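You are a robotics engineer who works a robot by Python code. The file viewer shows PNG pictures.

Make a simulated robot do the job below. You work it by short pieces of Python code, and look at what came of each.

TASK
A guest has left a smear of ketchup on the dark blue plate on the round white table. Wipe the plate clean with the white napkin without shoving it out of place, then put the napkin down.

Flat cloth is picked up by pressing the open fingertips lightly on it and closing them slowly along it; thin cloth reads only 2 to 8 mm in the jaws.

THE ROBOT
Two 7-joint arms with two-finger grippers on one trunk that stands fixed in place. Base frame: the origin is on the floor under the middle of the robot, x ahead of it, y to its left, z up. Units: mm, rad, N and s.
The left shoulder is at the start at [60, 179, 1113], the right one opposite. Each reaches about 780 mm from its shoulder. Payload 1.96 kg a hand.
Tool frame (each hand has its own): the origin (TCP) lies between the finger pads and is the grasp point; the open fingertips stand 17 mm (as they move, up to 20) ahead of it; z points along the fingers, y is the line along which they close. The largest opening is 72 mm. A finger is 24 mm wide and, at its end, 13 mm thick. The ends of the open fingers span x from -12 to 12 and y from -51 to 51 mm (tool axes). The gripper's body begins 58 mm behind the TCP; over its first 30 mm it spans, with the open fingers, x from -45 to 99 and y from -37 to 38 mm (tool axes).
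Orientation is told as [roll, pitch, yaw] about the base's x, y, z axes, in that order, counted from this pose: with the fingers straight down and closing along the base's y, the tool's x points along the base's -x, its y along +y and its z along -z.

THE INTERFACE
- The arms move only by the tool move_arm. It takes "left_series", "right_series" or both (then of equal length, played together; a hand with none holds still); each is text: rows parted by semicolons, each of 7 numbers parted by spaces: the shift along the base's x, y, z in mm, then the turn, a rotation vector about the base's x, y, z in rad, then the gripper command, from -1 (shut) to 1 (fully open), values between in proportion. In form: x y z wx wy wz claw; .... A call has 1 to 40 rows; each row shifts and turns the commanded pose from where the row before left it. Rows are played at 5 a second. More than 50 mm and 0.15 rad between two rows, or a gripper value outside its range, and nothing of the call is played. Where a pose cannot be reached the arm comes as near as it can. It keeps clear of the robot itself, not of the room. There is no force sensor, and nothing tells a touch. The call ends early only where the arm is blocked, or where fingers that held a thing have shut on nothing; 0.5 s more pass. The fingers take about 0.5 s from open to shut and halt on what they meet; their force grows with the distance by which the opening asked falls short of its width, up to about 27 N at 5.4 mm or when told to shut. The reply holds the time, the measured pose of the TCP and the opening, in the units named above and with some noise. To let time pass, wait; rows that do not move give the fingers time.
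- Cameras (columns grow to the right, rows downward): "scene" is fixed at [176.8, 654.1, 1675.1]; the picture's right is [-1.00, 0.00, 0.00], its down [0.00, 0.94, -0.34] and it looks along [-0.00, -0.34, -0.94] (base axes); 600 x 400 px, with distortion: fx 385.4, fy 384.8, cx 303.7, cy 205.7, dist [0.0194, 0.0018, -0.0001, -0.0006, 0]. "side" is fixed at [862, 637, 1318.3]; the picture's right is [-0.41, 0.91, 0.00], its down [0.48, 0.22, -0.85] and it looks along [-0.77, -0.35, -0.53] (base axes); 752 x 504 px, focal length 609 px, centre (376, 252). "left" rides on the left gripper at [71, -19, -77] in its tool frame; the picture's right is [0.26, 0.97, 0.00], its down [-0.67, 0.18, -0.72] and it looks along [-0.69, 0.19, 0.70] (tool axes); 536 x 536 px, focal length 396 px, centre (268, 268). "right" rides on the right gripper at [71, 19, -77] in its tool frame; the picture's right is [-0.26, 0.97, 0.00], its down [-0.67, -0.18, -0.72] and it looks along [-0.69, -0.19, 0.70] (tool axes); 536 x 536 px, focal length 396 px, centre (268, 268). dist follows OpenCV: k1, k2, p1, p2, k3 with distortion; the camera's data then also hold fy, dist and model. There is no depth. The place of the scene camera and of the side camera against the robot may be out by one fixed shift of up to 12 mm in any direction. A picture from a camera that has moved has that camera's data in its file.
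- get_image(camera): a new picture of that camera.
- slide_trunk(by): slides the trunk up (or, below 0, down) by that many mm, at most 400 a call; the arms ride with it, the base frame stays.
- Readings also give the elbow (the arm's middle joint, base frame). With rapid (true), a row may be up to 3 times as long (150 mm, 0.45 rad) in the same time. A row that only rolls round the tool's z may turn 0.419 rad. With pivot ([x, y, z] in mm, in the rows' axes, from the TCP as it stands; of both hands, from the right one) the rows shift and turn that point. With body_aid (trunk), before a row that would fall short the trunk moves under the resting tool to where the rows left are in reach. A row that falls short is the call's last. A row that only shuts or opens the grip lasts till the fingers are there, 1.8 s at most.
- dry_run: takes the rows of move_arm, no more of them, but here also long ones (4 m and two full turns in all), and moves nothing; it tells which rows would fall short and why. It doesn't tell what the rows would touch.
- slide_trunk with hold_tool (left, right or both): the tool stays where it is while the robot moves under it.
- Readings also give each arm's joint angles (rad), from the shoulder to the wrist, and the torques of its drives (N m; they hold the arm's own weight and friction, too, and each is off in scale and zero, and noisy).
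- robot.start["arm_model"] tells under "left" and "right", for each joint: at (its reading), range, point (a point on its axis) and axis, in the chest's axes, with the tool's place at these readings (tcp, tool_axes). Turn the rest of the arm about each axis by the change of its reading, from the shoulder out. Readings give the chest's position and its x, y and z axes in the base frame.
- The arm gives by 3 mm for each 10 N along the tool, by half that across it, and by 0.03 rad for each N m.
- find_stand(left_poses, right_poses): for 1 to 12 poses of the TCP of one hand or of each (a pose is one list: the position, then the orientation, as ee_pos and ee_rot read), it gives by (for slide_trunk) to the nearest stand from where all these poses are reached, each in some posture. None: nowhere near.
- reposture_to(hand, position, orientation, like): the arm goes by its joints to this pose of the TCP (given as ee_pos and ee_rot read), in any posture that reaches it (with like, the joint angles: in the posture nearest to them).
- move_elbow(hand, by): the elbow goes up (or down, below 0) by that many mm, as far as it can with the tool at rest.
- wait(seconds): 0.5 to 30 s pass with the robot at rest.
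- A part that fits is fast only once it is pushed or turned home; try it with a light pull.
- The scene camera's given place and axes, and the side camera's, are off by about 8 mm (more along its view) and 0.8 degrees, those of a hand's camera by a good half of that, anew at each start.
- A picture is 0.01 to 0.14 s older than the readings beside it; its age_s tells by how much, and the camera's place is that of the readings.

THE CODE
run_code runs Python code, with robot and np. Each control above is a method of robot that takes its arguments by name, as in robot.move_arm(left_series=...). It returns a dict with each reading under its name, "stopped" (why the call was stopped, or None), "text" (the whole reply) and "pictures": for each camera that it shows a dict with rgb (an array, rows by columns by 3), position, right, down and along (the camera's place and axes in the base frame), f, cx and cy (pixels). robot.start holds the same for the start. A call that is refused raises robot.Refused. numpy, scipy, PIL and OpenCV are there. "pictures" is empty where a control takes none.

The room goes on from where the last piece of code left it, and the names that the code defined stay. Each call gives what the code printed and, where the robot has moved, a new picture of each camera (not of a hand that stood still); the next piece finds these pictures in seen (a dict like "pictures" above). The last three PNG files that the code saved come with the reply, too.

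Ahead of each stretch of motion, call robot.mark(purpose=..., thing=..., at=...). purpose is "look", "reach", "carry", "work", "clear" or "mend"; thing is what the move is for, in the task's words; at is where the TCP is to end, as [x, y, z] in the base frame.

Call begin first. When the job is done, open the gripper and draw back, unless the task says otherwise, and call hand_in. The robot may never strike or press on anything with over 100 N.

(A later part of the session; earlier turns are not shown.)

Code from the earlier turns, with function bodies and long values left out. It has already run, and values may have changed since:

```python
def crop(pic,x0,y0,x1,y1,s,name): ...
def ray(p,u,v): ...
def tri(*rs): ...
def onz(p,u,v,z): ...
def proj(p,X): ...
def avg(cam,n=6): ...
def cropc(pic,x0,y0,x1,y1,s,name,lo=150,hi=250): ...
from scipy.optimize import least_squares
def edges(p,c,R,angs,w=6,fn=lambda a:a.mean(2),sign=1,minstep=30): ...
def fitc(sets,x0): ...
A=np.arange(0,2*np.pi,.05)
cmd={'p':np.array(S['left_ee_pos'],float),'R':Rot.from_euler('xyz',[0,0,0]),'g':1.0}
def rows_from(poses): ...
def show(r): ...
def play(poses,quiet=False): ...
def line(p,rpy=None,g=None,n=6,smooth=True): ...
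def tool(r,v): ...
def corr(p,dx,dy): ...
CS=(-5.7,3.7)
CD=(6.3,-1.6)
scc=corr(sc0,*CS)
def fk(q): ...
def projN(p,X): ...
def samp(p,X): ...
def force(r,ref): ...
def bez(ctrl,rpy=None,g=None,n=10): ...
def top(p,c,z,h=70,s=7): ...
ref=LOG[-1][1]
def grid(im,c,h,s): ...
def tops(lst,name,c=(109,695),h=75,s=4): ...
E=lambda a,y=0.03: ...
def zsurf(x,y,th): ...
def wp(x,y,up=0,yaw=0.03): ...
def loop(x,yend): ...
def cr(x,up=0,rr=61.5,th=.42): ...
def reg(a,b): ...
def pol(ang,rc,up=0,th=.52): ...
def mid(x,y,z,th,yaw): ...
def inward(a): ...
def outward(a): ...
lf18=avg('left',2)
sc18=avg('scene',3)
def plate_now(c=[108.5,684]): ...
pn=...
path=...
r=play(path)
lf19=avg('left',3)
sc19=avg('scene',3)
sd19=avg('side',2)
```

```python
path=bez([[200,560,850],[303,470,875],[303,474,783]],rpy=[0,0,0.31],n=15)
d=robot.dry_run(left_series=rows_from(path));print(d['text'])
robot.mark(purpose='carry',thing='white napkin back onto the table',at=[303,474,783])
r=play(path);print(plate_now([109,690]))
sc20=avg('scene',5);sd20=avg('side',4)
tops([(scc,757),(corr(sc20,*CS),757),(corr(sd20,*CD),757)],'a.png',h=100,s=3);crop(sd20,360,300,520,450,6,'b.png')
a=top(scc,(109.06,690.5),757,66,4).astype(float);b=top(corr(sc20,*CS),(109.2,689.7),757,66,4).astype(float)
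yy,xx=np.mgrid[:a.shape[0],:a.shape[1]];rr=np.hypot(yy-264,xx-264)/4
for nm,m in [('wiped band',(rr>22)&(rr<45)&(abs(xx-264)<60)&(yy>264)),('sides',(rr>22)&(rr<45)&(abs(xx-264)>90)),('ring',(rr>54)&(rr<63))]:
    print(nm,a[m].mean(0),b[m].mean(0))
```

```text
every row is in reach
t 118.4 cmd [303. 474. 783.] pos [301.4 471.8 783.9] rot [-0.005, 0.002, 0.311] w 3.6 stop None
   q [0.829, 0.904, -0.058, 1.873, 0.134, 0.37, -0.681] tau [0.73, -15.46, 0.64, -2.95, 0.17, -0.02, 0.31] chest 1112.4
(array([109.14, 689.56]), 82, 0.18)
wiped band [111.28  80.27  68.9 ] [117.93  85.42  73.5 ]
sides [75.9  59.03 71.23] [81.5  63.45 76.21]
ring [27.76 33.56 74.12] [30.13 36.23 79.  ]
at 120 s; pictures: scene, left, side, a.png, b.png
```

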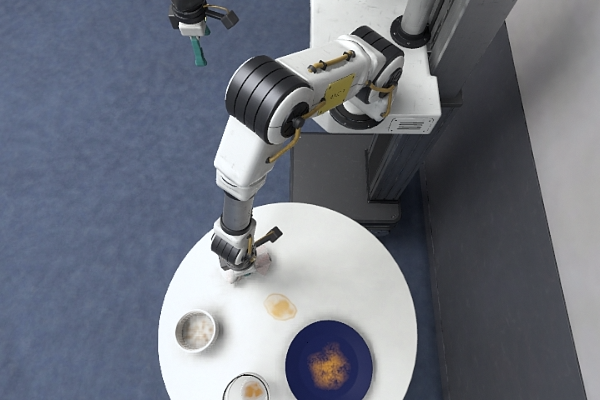

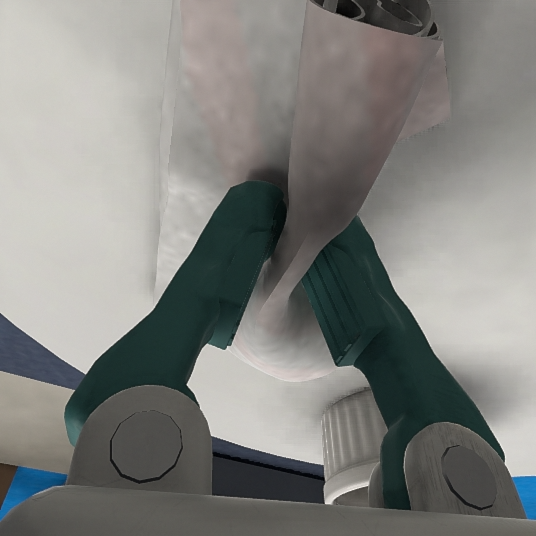

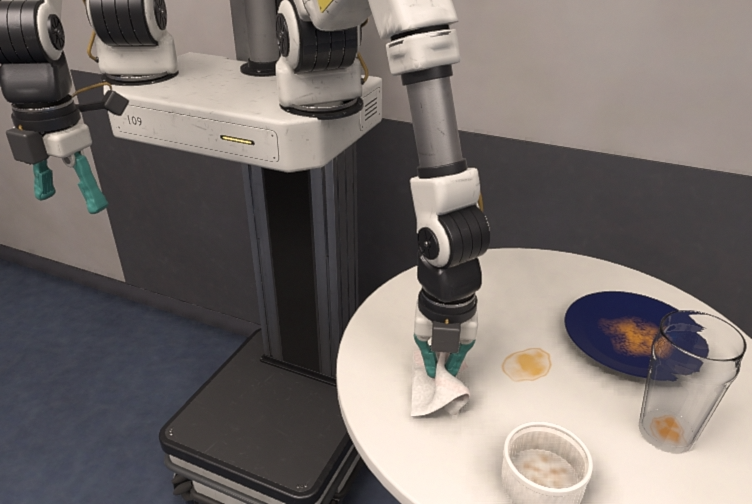

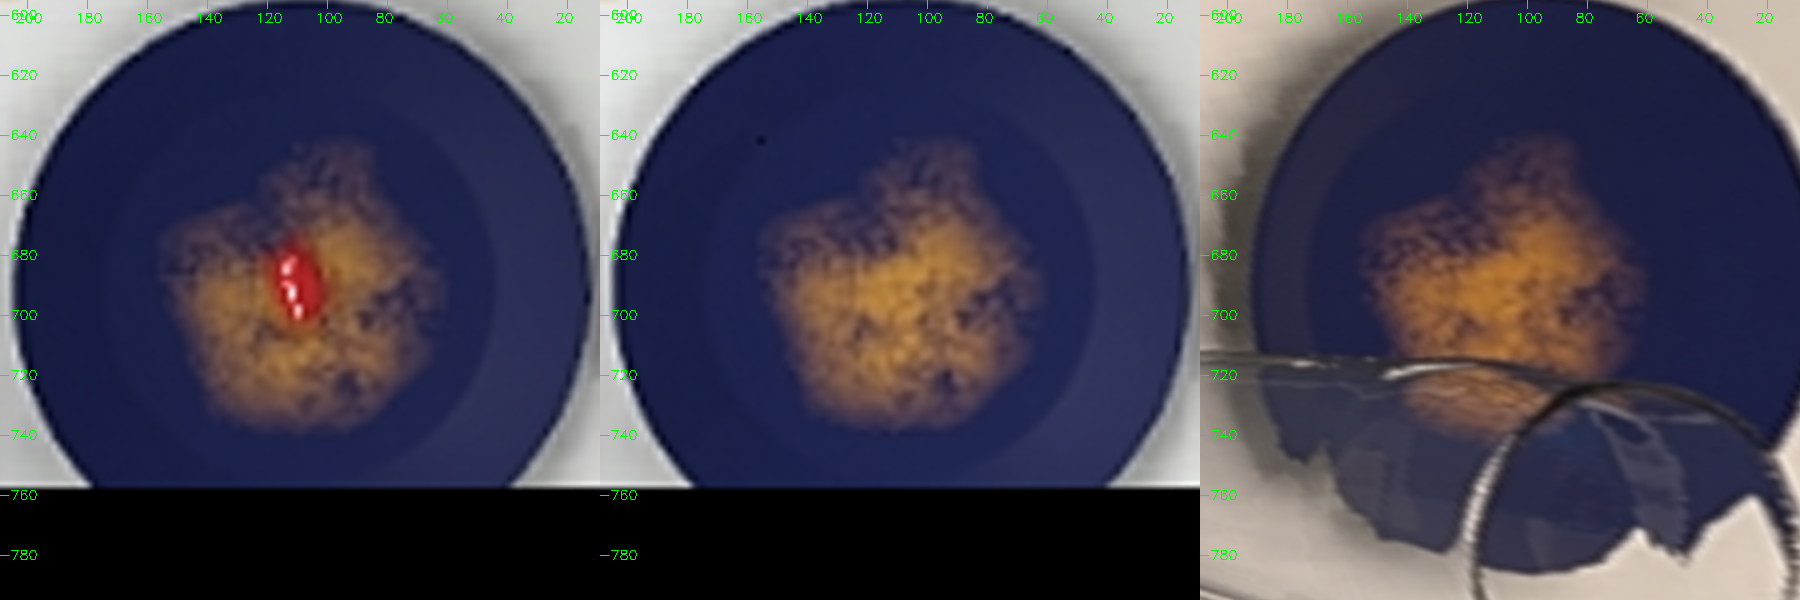

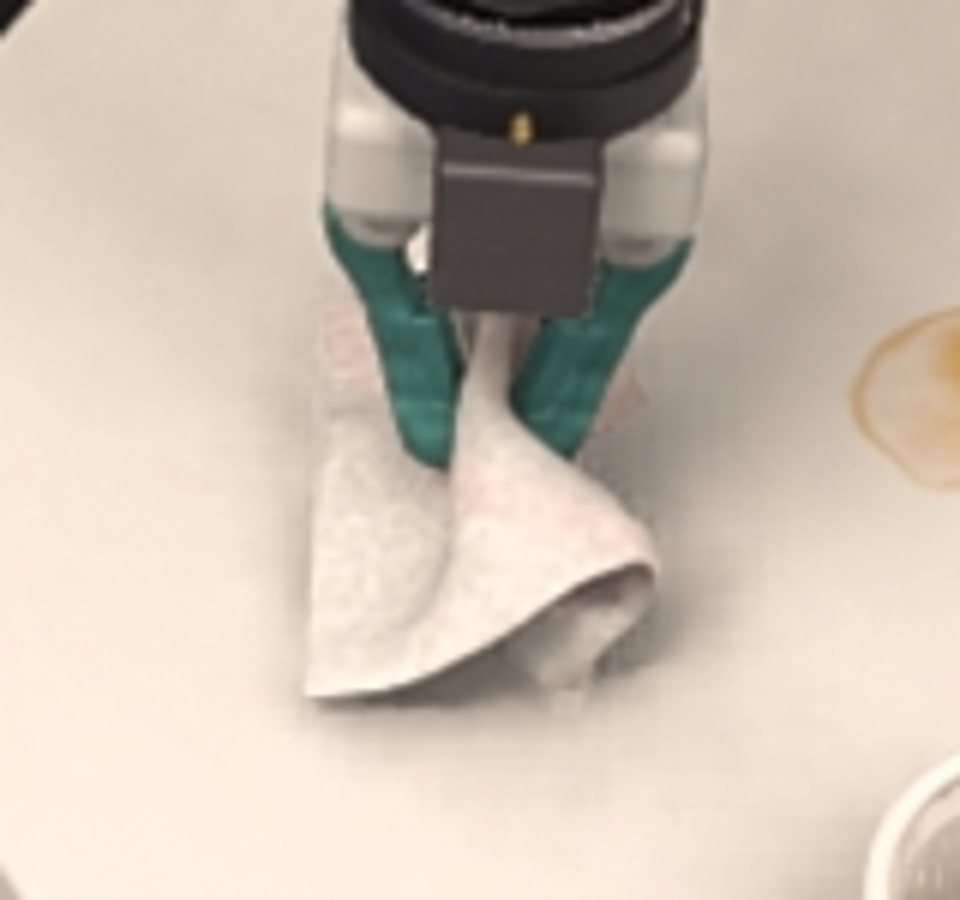

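```python
robot.mark(purpose='clear',thing='white napkin',at=[330,440,930])
Q=cmd['R']
r=play([(cmd['p'].copy(),Q,1.0)]+bez([[303,474,880],[330,440,930]],n=8) if False else [(cmd['p'].copy(),Q,1.0)]+[(p,q,1.0) for p,q,_ in bez([[303,474,880],[330,440,930]],n=8)])
print(plate_now([109,690]))
sc21=avg('scene',3);sd21=avg('side',3)
crop(sc21,140,180,440,400,4,'a.png');crop(sd21,320,230,752,504,3,'b.png')
```

```text
t 123.2 cmd [330. 440. 930.] pos [329.6 439.  932.4] rot [-0.003, 0.0, 0.311] w 71.8 stop None
   q [0.667, 0.449, -0.117, 2.011, 0.082, 0.686, -0.522] tau [0.76, -12.08, 0.58, -5.18, 0.23, 0.12, 0.31] chest 1112.4
(array([109.12, 689.56]), 80, 0.17)
at 123 s; pictures: scene, left, side, a.png, b.png
```

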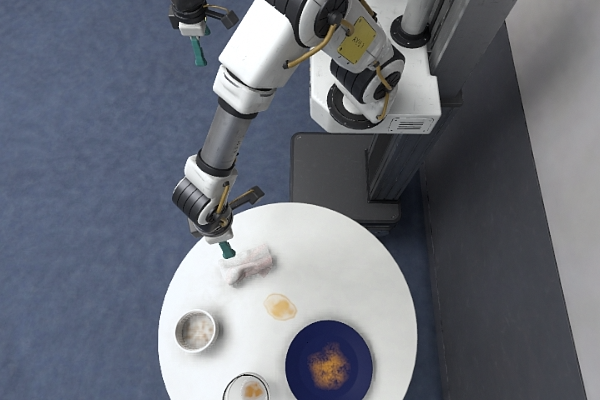

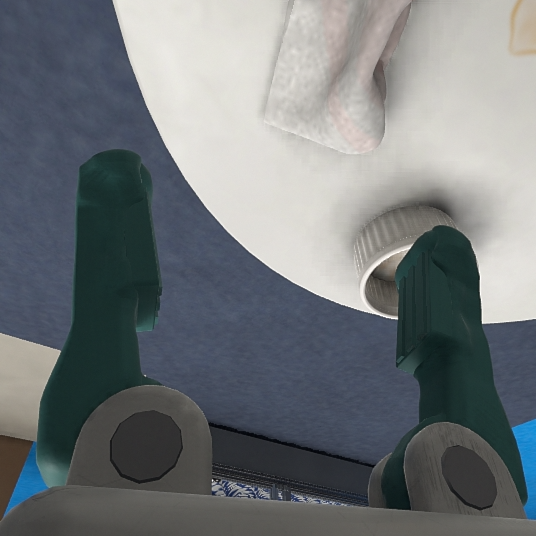

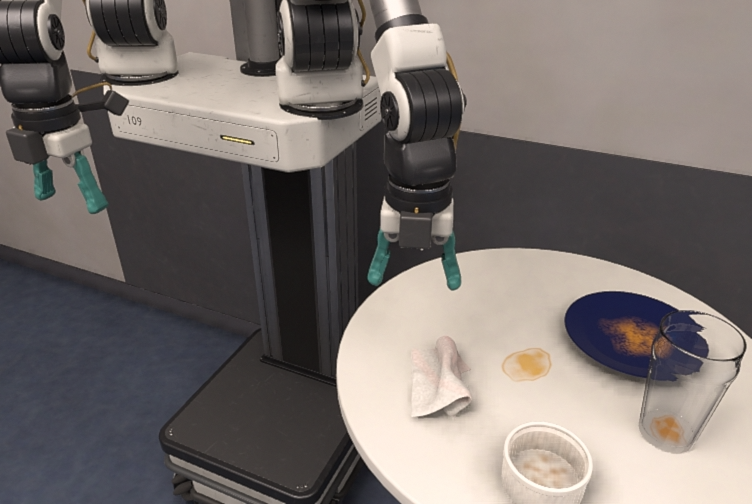

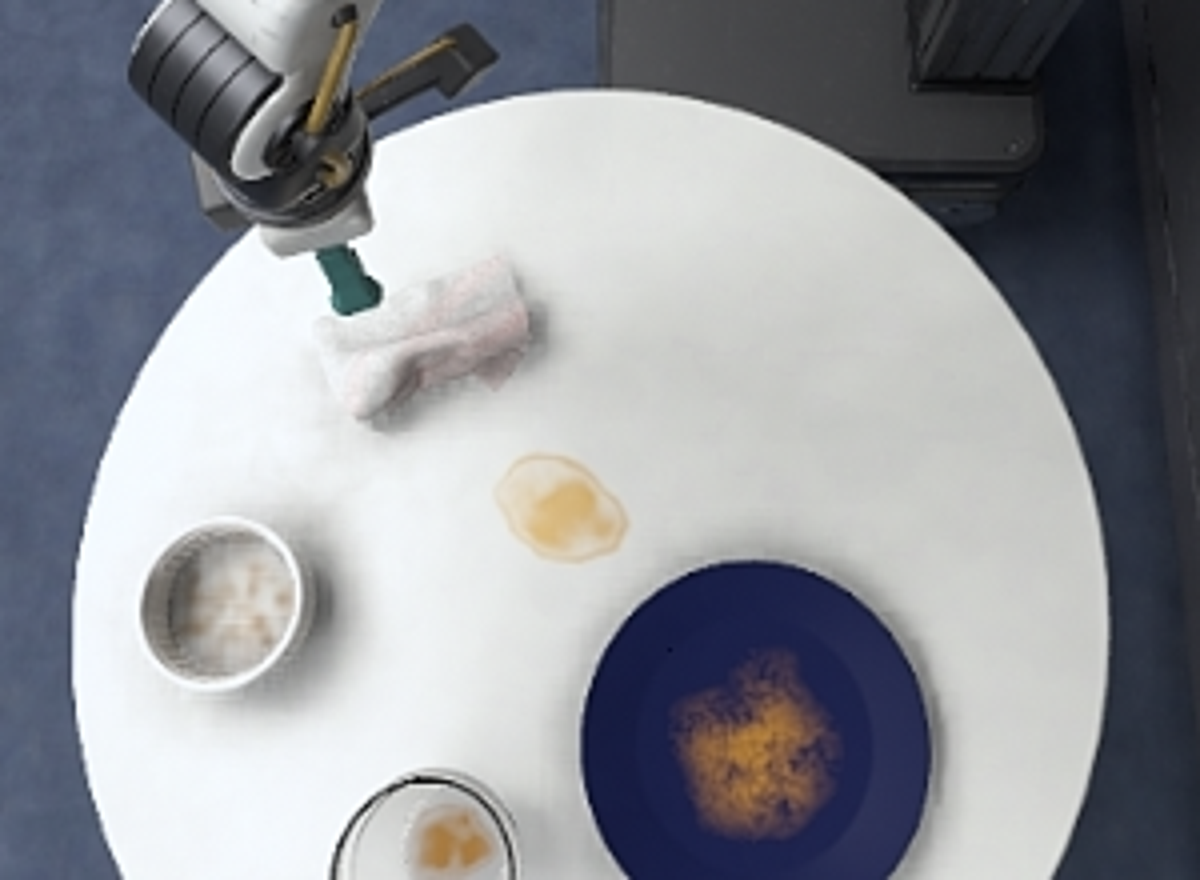

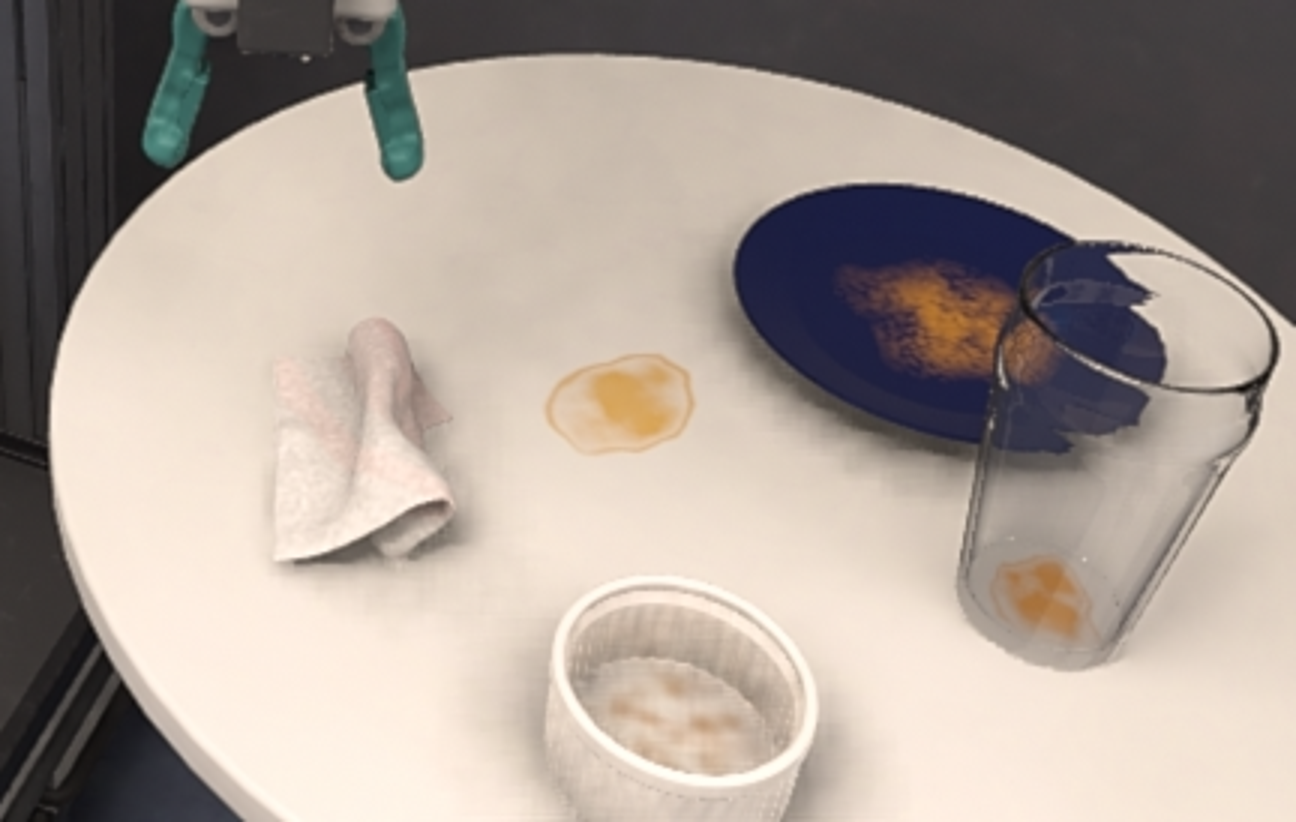

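Request:
hand_in()

```text
Handed in.
```

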